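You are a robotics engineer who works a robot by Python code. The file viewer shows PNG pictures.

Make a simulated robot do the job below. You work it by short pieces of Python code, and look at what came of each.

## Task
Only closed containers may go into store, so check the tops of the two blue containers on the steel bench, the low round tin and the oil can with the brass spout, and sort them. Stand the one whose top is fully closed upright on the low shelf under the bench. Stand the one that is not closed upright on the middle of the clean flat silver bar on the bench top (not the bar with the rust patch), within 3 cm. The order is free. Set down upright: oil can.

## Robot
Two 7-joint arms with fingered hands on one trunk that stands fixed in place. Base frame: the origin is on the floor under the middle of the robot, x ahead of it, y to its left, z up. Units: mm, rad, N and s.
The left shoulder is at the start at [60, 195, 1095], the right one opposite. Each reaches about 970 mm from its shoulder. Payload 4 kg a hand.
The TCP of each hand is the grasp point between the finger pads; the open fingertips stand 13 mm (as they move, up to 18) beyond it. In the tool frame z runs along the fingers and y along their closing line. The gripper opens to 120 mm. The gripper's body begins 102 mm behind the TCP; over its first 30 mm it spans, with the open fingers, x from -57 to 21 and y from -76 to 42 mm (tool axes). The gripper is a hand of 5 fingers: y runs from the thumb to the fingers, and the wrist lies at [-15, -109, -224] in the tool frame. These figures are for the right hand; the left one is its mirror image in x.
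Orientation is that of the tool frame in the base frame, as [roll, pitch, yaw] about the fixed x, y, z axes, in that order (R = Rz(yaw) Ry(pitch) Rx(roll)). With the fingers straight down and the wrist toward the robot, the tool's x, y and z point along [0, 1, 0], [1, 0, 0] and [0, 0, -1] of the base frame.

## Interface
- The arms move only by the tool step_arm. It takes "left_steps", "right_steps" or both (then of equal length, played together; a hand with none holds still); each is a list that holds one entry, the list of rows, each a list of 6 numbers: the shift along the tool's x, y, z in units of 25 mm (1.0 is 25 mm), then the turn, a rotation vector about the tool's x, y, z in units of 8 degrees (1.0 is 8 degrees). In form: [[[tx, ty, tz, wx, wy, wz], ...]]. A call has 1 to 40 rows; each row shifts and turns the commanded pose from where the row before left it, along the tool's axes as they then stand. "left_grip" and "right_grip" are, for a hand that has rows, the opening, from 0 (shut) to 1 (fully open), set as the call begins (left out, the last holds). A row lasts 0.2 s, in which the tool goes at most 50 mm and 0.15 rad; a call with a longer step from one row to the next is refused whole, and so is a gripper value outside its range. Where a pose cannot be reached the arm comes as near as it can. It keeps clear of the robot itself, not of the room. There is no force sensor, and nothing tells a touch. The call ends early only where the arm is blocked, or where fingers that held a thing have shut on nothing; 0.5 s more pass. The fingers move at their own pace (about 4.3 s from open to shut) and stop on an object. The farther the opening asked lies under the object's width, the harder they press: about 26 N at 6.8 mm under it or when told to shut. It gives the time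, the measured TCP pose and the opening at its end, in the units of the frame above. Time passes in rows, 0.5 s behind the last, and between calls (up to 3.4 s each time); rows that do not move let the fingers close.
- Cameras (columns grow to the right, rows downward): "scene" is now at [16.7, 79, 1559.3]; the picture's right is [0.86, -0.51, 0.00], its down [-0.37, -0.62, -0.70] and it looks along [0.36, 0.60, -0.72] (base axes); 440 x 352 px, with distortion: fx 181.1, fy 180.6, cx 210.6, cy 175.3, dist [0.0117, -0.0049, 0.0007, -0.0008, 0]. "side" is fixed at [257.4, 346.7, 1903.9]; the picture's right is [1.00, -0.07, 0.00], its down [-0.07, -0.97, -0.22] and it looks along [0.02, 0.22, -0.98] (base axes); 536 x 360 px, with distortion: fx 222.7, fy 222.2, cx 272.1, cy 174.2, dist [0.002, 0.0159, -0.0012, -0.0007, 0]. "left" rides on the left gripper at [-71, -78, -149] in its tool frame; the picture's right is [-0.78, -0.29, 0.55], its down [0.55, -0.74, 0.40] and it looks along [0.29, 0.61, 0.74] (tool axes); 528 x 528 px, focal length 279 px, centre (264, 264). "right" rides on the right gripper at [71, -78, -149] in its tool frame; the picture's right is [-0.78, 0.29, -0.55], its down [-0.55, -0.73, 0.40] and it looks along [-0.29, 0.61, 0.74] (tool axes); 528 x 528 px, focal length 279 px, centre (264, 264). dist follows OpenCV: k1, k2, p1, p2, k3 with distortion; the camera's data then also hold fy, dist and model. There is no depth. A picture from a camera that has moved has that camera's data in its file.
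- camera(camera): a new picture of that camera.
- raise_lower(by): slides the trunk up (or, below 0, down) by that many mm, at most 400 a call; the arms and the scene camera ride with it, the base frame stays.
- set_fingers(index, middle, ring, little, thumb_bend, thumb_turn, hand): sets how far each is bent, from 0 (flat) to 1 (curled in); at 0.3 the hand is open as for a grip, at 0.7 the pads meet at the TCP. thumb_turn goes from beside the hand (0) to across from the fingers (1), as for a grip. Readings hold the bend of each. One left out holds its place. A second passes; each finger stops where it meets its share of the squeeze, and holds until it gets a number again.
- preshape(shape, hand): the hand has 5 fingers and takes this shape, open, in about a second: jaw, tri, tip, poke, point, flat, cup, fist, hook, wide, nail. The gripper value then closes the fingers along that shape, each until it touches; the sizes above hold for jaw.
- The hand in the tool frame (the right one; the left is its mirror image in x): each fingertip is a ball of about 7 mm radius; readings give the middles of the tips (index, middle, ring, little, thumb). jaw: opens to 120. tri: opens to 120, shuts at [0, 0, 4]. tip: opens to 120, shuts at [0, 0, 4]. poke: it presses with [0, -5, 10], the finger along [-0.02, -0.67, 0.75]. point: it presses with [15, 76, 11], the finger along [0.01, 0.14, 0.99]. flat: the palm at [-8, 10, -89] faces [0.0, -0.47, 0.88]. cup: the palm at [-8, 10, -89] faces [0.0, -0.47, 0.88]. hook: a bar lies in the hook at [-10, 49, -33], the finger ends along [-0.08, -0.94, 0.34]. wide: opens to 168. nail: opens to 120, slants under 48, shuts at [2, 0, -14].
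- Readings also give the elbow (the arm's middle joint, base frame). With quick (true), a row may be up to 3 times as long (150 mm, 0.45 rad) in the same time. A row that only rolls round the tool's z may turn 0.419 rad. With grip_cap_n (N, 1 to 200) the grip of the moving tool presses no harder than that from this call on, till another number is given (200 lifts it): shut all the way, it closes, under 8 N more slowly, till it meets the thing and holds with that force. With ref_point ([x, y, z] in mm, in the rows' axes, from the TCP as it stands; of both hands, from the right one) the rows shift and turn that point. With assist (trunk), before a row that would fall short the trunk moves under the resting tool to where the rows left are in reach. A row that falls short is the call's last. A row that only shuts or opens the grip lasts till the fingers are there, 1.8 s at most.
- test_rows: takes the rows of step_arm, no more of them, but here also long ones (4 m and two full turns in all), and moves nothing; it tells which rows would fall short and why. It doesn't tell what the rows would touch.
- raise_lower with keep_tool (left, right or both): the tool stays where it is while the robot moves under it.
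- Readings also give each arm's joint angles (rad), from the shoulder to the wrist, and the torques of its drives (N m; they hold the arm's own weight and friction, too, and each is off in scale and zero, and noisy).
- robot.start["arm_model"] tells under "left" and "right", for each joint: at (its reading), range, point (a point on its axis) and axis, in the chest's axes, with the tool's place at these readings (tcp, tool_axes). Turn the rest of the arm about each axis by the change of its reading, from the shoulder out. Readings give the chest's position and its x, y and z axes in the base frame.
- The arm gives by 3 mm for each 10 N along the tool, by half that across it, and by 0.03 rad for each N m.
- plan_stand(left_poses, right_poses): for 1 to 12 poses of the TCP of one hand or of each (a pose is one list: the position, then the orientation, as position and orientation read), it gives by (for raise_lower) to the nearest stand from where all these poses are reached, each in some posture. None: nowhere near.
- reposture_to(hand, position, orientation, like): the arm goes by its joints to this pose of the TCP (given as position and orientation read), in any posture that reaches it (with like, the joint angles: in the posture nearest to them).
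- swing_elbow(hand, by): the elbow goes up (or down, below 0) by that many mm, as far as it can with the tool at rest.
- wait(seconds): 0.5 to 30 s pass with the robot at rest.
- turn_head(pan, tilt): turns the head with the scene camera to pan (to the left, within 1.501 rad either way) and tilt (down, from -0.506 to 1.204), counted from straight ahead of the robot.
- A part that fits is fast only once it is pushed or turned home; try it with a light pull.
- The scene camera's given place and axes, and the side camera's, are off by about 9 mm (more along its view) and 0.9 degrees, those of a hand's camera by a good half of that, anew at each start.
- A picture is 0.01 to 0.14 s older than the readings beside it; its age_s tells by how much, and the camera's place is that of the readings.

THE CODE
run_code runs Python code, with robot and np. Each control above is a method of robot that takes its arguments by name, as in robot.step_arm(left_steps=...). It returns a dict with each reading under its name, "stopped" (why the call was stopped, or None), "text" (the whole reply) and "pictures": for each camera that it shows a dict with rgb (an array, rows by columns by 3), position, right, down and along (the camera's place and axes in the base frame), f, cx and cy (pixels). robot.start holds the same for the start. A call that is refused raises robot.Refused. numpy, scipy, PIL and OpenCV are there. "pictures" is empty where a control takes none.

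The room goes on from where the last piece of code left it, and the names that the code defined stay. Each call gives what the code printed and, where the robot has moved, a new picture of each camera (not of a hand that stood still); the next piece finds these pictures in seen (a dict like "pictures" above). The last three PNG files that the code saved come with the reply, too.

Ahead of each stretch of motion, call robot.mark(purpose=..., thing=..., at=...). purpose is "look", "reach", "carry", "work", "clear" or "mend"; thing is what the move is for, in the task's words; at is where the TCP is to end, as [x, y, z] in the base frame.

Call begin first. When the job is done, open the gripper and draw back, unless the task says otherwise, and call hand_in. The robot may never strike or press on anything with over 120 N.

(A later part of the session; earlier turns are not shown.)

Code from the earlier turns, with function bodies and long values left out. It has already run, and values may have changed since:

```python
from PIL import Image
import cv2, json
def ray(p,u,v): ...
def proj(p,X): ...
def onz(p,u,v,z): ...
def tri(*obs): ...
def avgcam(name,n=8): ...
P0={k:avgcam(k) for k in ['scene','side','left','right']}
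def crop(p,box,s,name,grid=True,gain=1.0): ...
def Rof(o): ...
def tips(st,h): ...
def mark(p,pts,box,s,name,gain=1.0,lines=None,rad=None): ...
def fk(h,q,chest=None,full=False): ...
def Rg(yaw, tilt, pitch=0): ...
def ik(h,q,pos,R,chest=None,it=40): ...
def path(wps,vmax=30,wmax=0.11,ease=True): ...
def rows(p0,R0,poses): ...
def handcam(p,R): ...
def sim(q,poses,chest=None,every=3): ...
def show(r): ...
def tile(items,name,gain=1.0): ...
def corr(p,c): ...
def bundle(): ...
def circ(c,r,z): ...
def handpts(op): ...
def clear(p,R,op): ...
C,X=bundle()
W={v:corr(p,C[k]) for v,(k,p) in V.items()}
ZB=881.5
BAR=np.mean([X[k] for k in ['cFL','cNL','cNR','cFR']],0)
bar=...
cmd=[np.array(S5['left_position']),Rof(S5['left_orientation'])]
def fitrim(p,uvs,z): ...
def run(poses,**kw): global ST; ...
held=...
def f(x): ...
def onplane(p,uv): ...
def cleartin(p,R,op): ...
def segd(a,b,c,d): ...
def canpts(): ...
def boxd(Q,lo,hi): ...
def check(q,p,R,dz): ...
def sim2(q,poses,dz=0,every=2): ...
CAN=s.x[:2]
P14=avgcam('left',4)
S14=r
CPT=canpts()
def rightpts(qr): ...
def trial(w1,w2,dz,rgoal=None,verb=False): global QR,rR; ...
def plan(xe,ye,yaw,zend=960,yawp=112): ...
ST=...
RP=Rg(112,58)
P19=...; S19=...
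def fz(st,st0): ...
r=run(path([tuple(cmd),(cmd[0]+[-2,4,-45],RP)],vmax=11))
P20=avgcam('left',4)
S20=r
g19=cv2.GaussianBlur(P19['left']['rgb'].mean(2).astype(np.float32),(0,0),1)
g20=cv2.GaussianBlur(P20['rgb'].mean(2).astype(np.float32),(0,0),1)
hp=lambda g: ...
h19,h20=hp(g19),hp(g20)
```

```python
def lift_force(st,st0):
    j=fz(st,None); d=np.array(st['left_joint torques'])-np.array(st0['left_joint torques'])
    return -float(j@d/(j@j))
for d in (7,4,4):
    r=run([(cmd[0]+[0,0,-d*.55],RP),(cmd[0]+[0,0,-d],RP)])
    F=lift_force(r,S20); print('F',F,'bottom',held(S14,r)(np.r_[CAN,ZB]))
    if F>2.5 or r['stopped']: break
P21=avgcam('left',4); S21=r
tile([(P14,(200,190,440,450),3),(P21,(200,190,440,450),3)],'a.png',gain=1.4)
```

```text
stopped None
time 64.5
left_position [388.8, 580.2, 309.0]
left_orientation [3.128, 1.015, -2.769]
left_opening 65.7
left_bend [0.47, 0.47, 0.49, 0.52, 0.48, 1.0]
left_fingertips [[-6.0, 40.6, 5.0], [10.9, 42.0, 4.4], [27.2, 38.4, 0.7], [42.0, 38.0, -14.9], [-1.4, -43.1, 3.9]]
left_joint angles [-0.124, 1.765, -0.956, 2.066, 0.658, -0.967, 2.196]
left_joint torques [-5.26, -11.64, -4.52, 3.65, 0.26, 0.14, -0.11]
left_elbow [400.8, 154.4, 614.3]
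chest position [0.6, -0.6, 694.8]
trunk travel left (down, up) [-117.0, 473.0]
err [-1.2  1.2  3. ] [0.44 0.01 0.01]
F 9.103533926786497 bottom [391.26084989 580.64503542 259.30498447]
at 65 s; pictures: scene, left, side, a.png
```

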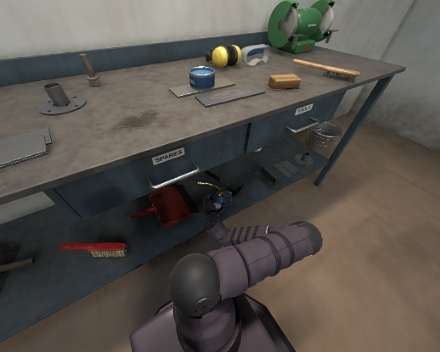

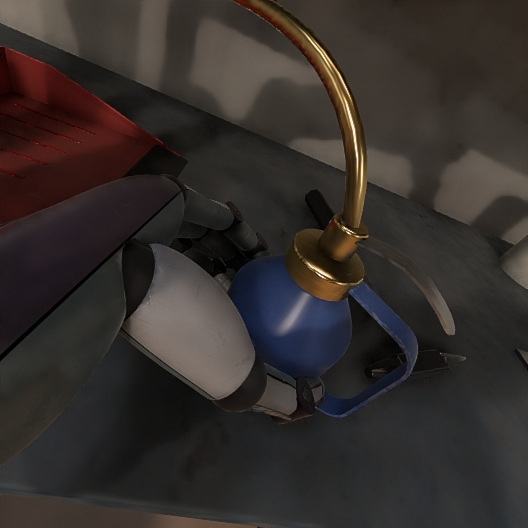

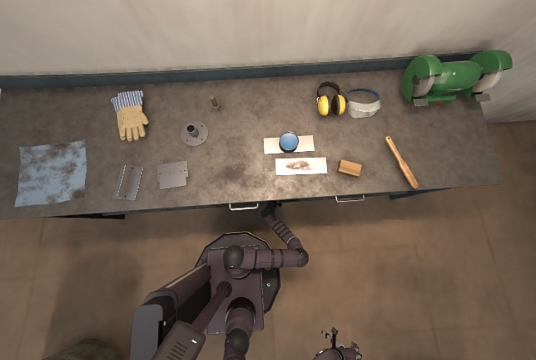

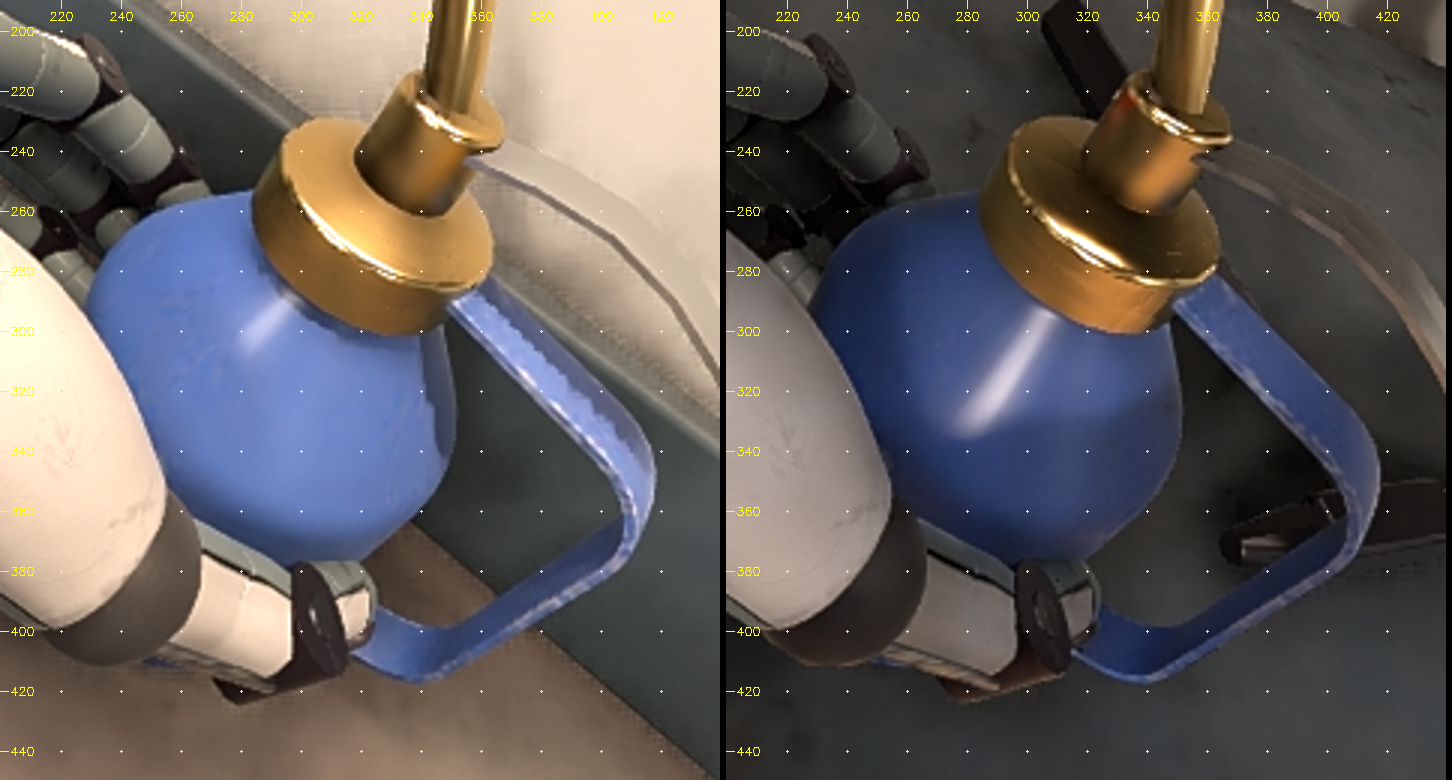

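```python
c0=cmd[0].copy(); fw2=-Rg(112,0)[:,0]
pd_=path([tuple(cmd),(c0-72*fw2+[0,0,14],RP),(np.array([335,470,330.]),Rg(105,58)),(np.array([480,360,375.]),Rg(90,58))],vmax=28)
cw=CPT@Rof(ST['left_orientation']).T+np.array(ST['left_position']); cc=held(S14,ST)(np.r_[CAN,ZB])
for p,R in pd_:
    H=handpts(102); Q=H[:,:3]@R.T+p
    print(p.round(),'body',round((np.linalg.norm(Q[:,:2]-cc[:2],axis=1)-39-H[:,3]).min()),'handle/spout',round((np.linalg.norm(Q[:,None]-cw[None,36:],axis=2)-H[:,3:4]).min()),'low',round((Q[:,2]-H[:,3]).min()))
t=robot.test_rows(left_steps=[rows(cmd[0],cmd[1],pd_)]);print(t['text'])
if 'every row is in reach' in t['text']:
    robot.mark(purpose='clear',thing='oil can',at=[480,360,375])
    r=run([tuple(cmd)]*2,left_grip=104/120)
    if r['left_opening']>97 and not r['stopped']:
        r=run(pd_)
    P22={k:avgcam(k,8) for k in ['left','scene','side']}; S22=r
    crop(P22['scene'],(140,50,320,240),6,'a.png',gain=1.7)
    crop(P22['left'],(0,0,528,528),2,'b.png',gain=1.4)
```

```text
[377. 578. 308.] body 8 handle/spout 40 low 272
[354. 573. 312.] body 13 handle/spout 63 low 276
[330. 562. 317.] body 32 handle/spout 90 low 281
[323. 548. 321.] body 38 handle/spout 96 low 285
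[326. 523. 324.] body 30 handle/spout 100 low 288
[330. 493. 327.] body 29 handle/spout 100 low 291
[335. 468. 330.] body 36 handle/spout 104 low 294
[344. 449. 335.] body 43 handle/spout 103 low 299
[357. 430. 340.] body 52 handle/spout 96 low 304
[374. 412. 346.] body 61 handle/spout 91 low 310
[396. 396. 352.] body 71 handle/spout 90 low 316
[420. 382. 359.] body 81 handle/spout 92 low 323
[448. 370. 366.] body 92 handle/spout 97 low 330
[469. 363. 372.] body 102 handle/spout 100 low 336
[480. 360. 375.] body 107 handle/spout 102 low 339
every row is in reach
left fingertips at the last pose, as now bent (base frame): [[487.0, 401.0, 378.0], [477.0, 402.0, 363.0], [465.0, 399.0, 351.0], [444.0, 398.0, 347.0], [483.0, 317.0, 374.0]]
stopped None
time 65.9
left_position [389.2, 579.7, 306.5]
left_orientation [3.137, 1.012, -2.762]
left_opening 105.3
left_bend [0.35, 0.35, 0.35, 0.35, 0.33, 0.98]
left_fingertips [[-7.0, 58.3, 5.0], [10.6, 59.5, 5.0], [26.5, 60.2, 0.6], [43.3, 62.6, -15.0], [-0.1, -60.8, 4.1]]
left_joint angles [-0.12, 1.768, -0.953, 2.058, 0.66, -0.963, 2.192]
left_joint torques [-7.09, -13.56, -6.84, 4.09, 0.99, -0.7, 0.07]
left_elbow [402.6, 152.1, 613.8]
chest position [0.7, -0.4, 694.5]
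trunk travel left (down, up) [-117.0, 473.0]
err [-0.8  0.7  0.5] [ 0.12  0.07 -0.03]
stopped None
time 70.8
left_position [479.4, 360.3, 374.2]
left_orientation [3.139, 1.01, -3.141]
left_opening 105.0
left_bend [0.35, 0.35, 0.35, 0.35, 0.34, 0.98]
left_fingertips [[-5.3, 59.1, 5.9], [10.6, 59.5, 5.0], [26.5, 60.2, 0.6], [43.3, 62.6, -15.0], [-0.1, -60.8, 4.1]]
left_joint angles [-0.086, 1.098, -0.333, 2.347, 0.627, -1.408, 1.356]
left_joint torques [-7.39, -14.54, -0.44, 0.9, 0.48, -1.15, 0.02]
left_elbow [386.6, 225.7, 819.5]
chest position [0.7, -0.5, 694.0]
trunk travel left (down, up) [-117.0, 473.0]
err [-0.6  0.3 -0.8] [0.08 0.13 0.16]
at 71 s; pictures: scene, left, side, a.png, b.png
```

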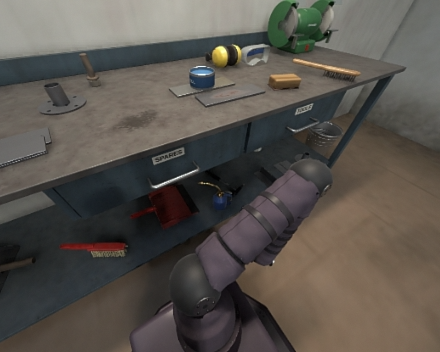

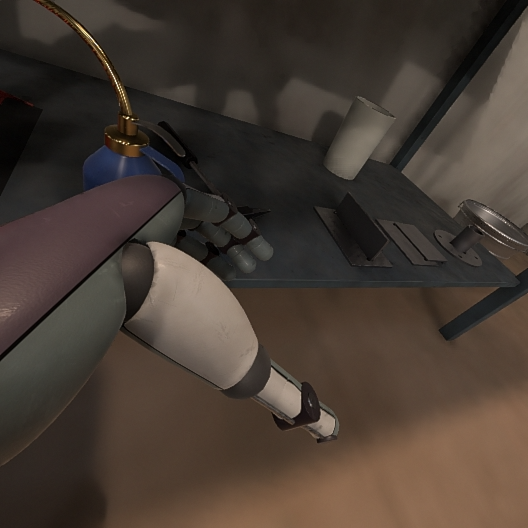

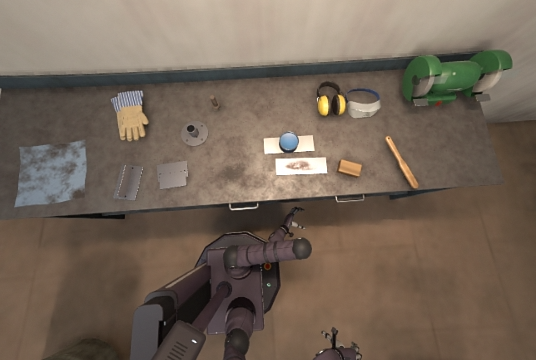

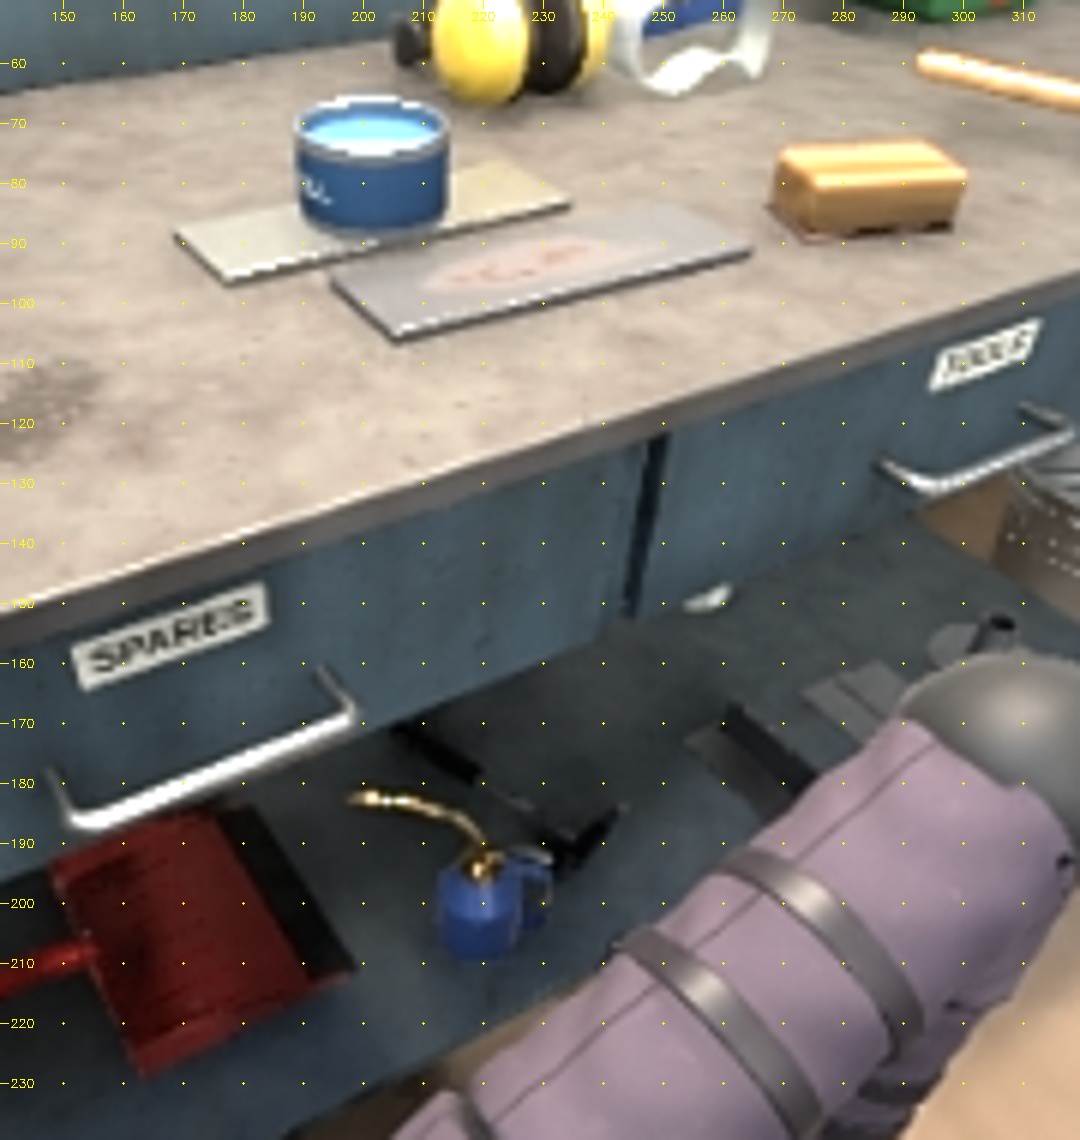

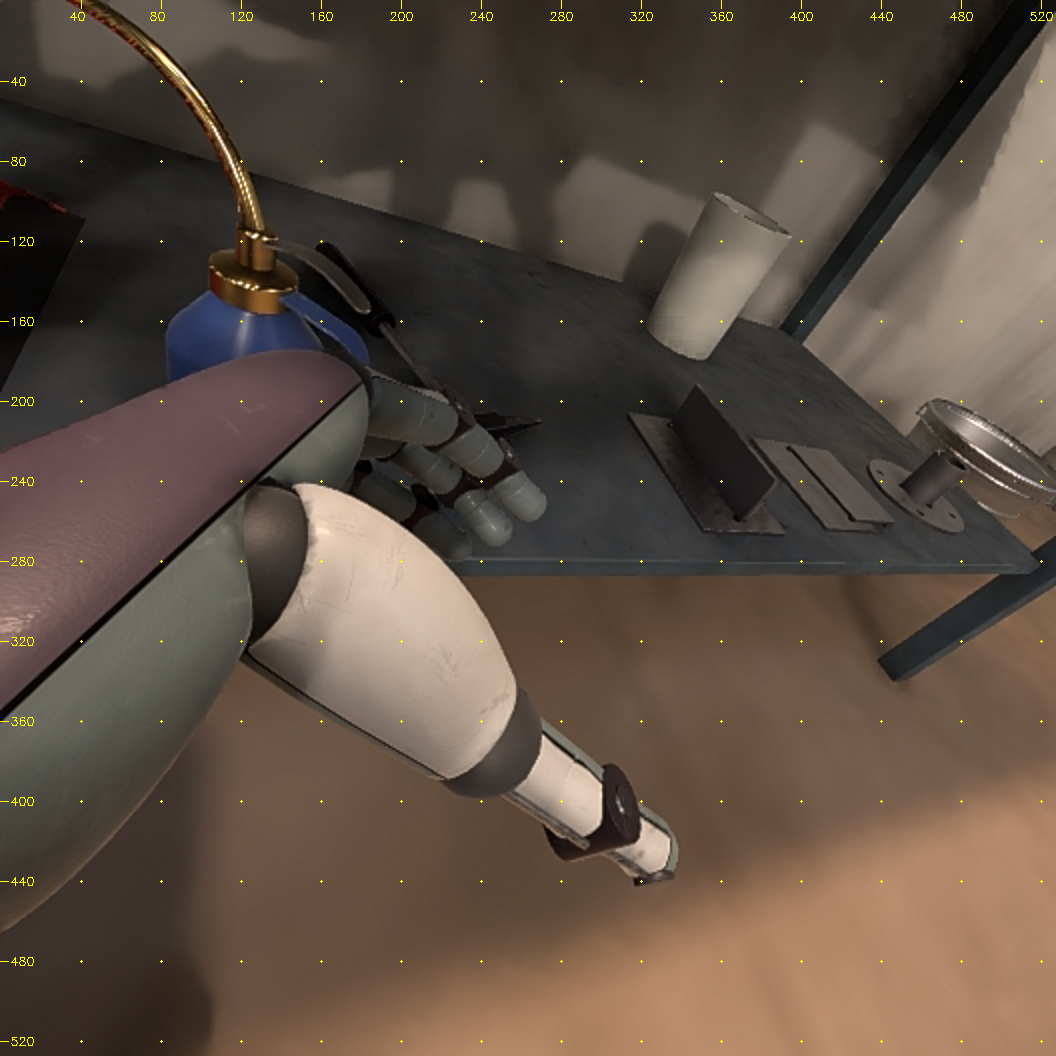

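```python
sdF=corr(P22['side'],C['side'])
a=mark(sdF,[],(255,122,330,180),10,'a.png',lines=[circ(BAR,44,937),bar])
b=mark(corr(P22['left'],C['left']),[],(60,80,205,225),4,'a.png',lines=[circ(cc,39,259.5+66),circ(cc,19,259.5+97),circ(cc,19,259.5+109),np.array([np.r_[cc[:2],260],np.r_[cc[:2],395]])],gain=1.5)
Image.fromarray(np.hstack([a,b])).save('a.png')
Q=onz(sdF,288.6,140.7,937); print('tin offset',(Q[:2]-BAR[:2]).round(1))
d=np.abs(P22['side']['rgb']*P0['side']['rgb'][60:200].mean()/P22['side']['rgb'][60:200].mean()-P0['side']['rgb'])
Image.fromarray(np.clip(d*4,0,255).astype(np.uint8)).resize((1072,720)).save('b.png')
```

```text
tin offset [-4.1 -2.7]
at 71 s; pictures: a.png, b.png
```

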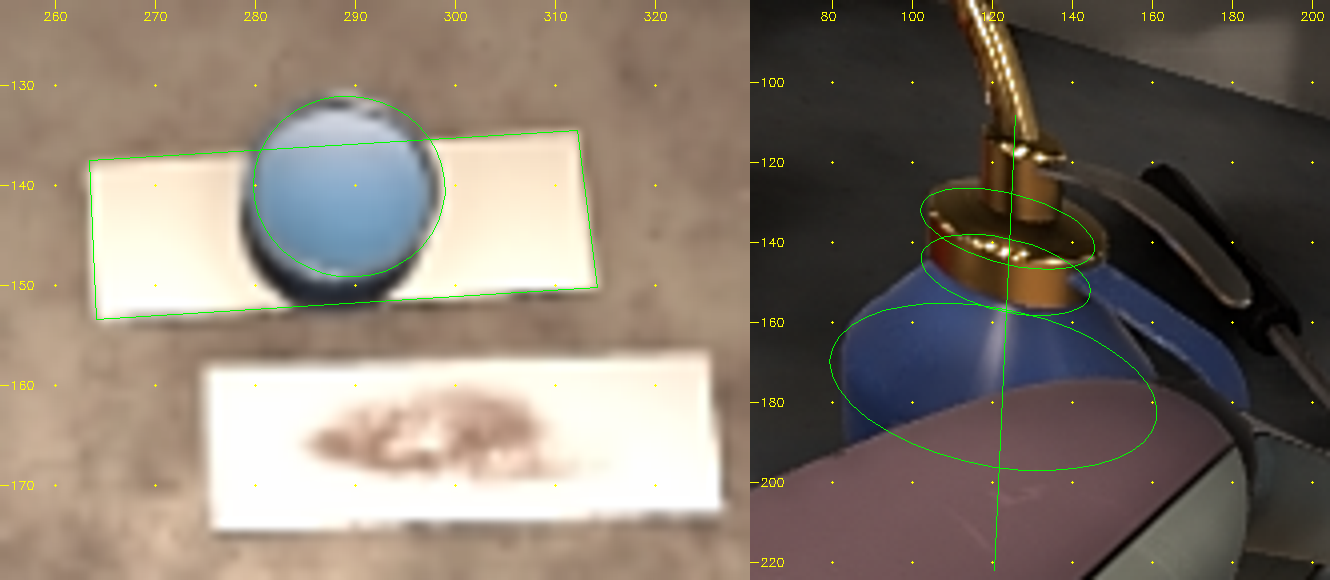

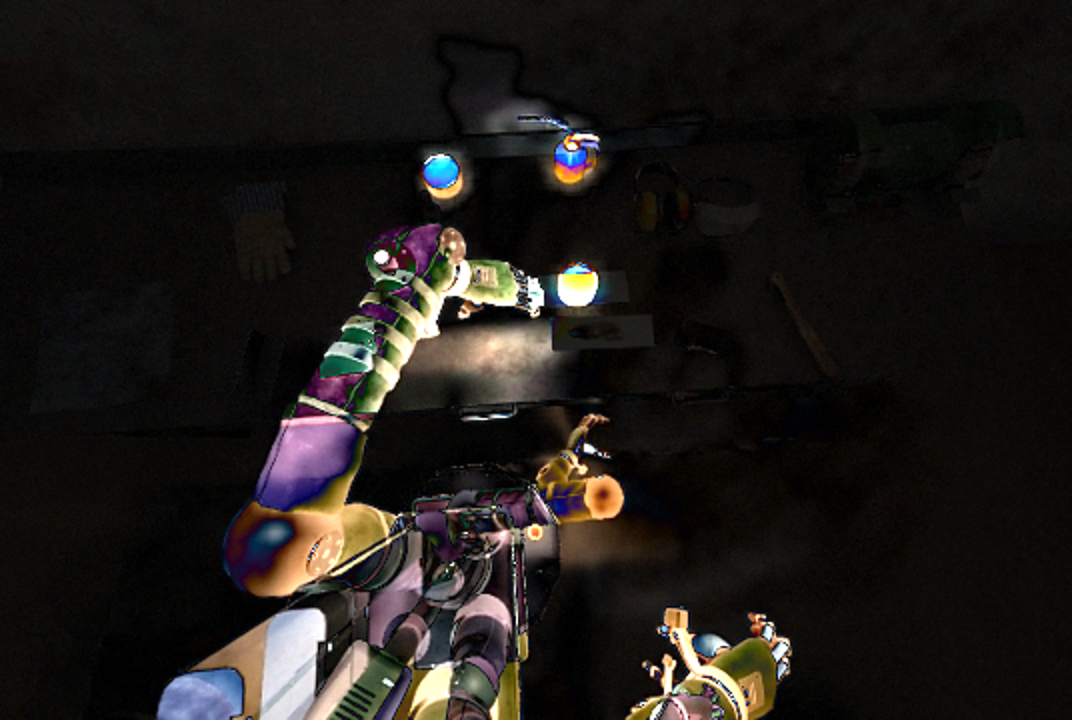

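Request:
hand_in()

```text
Handed in.
```

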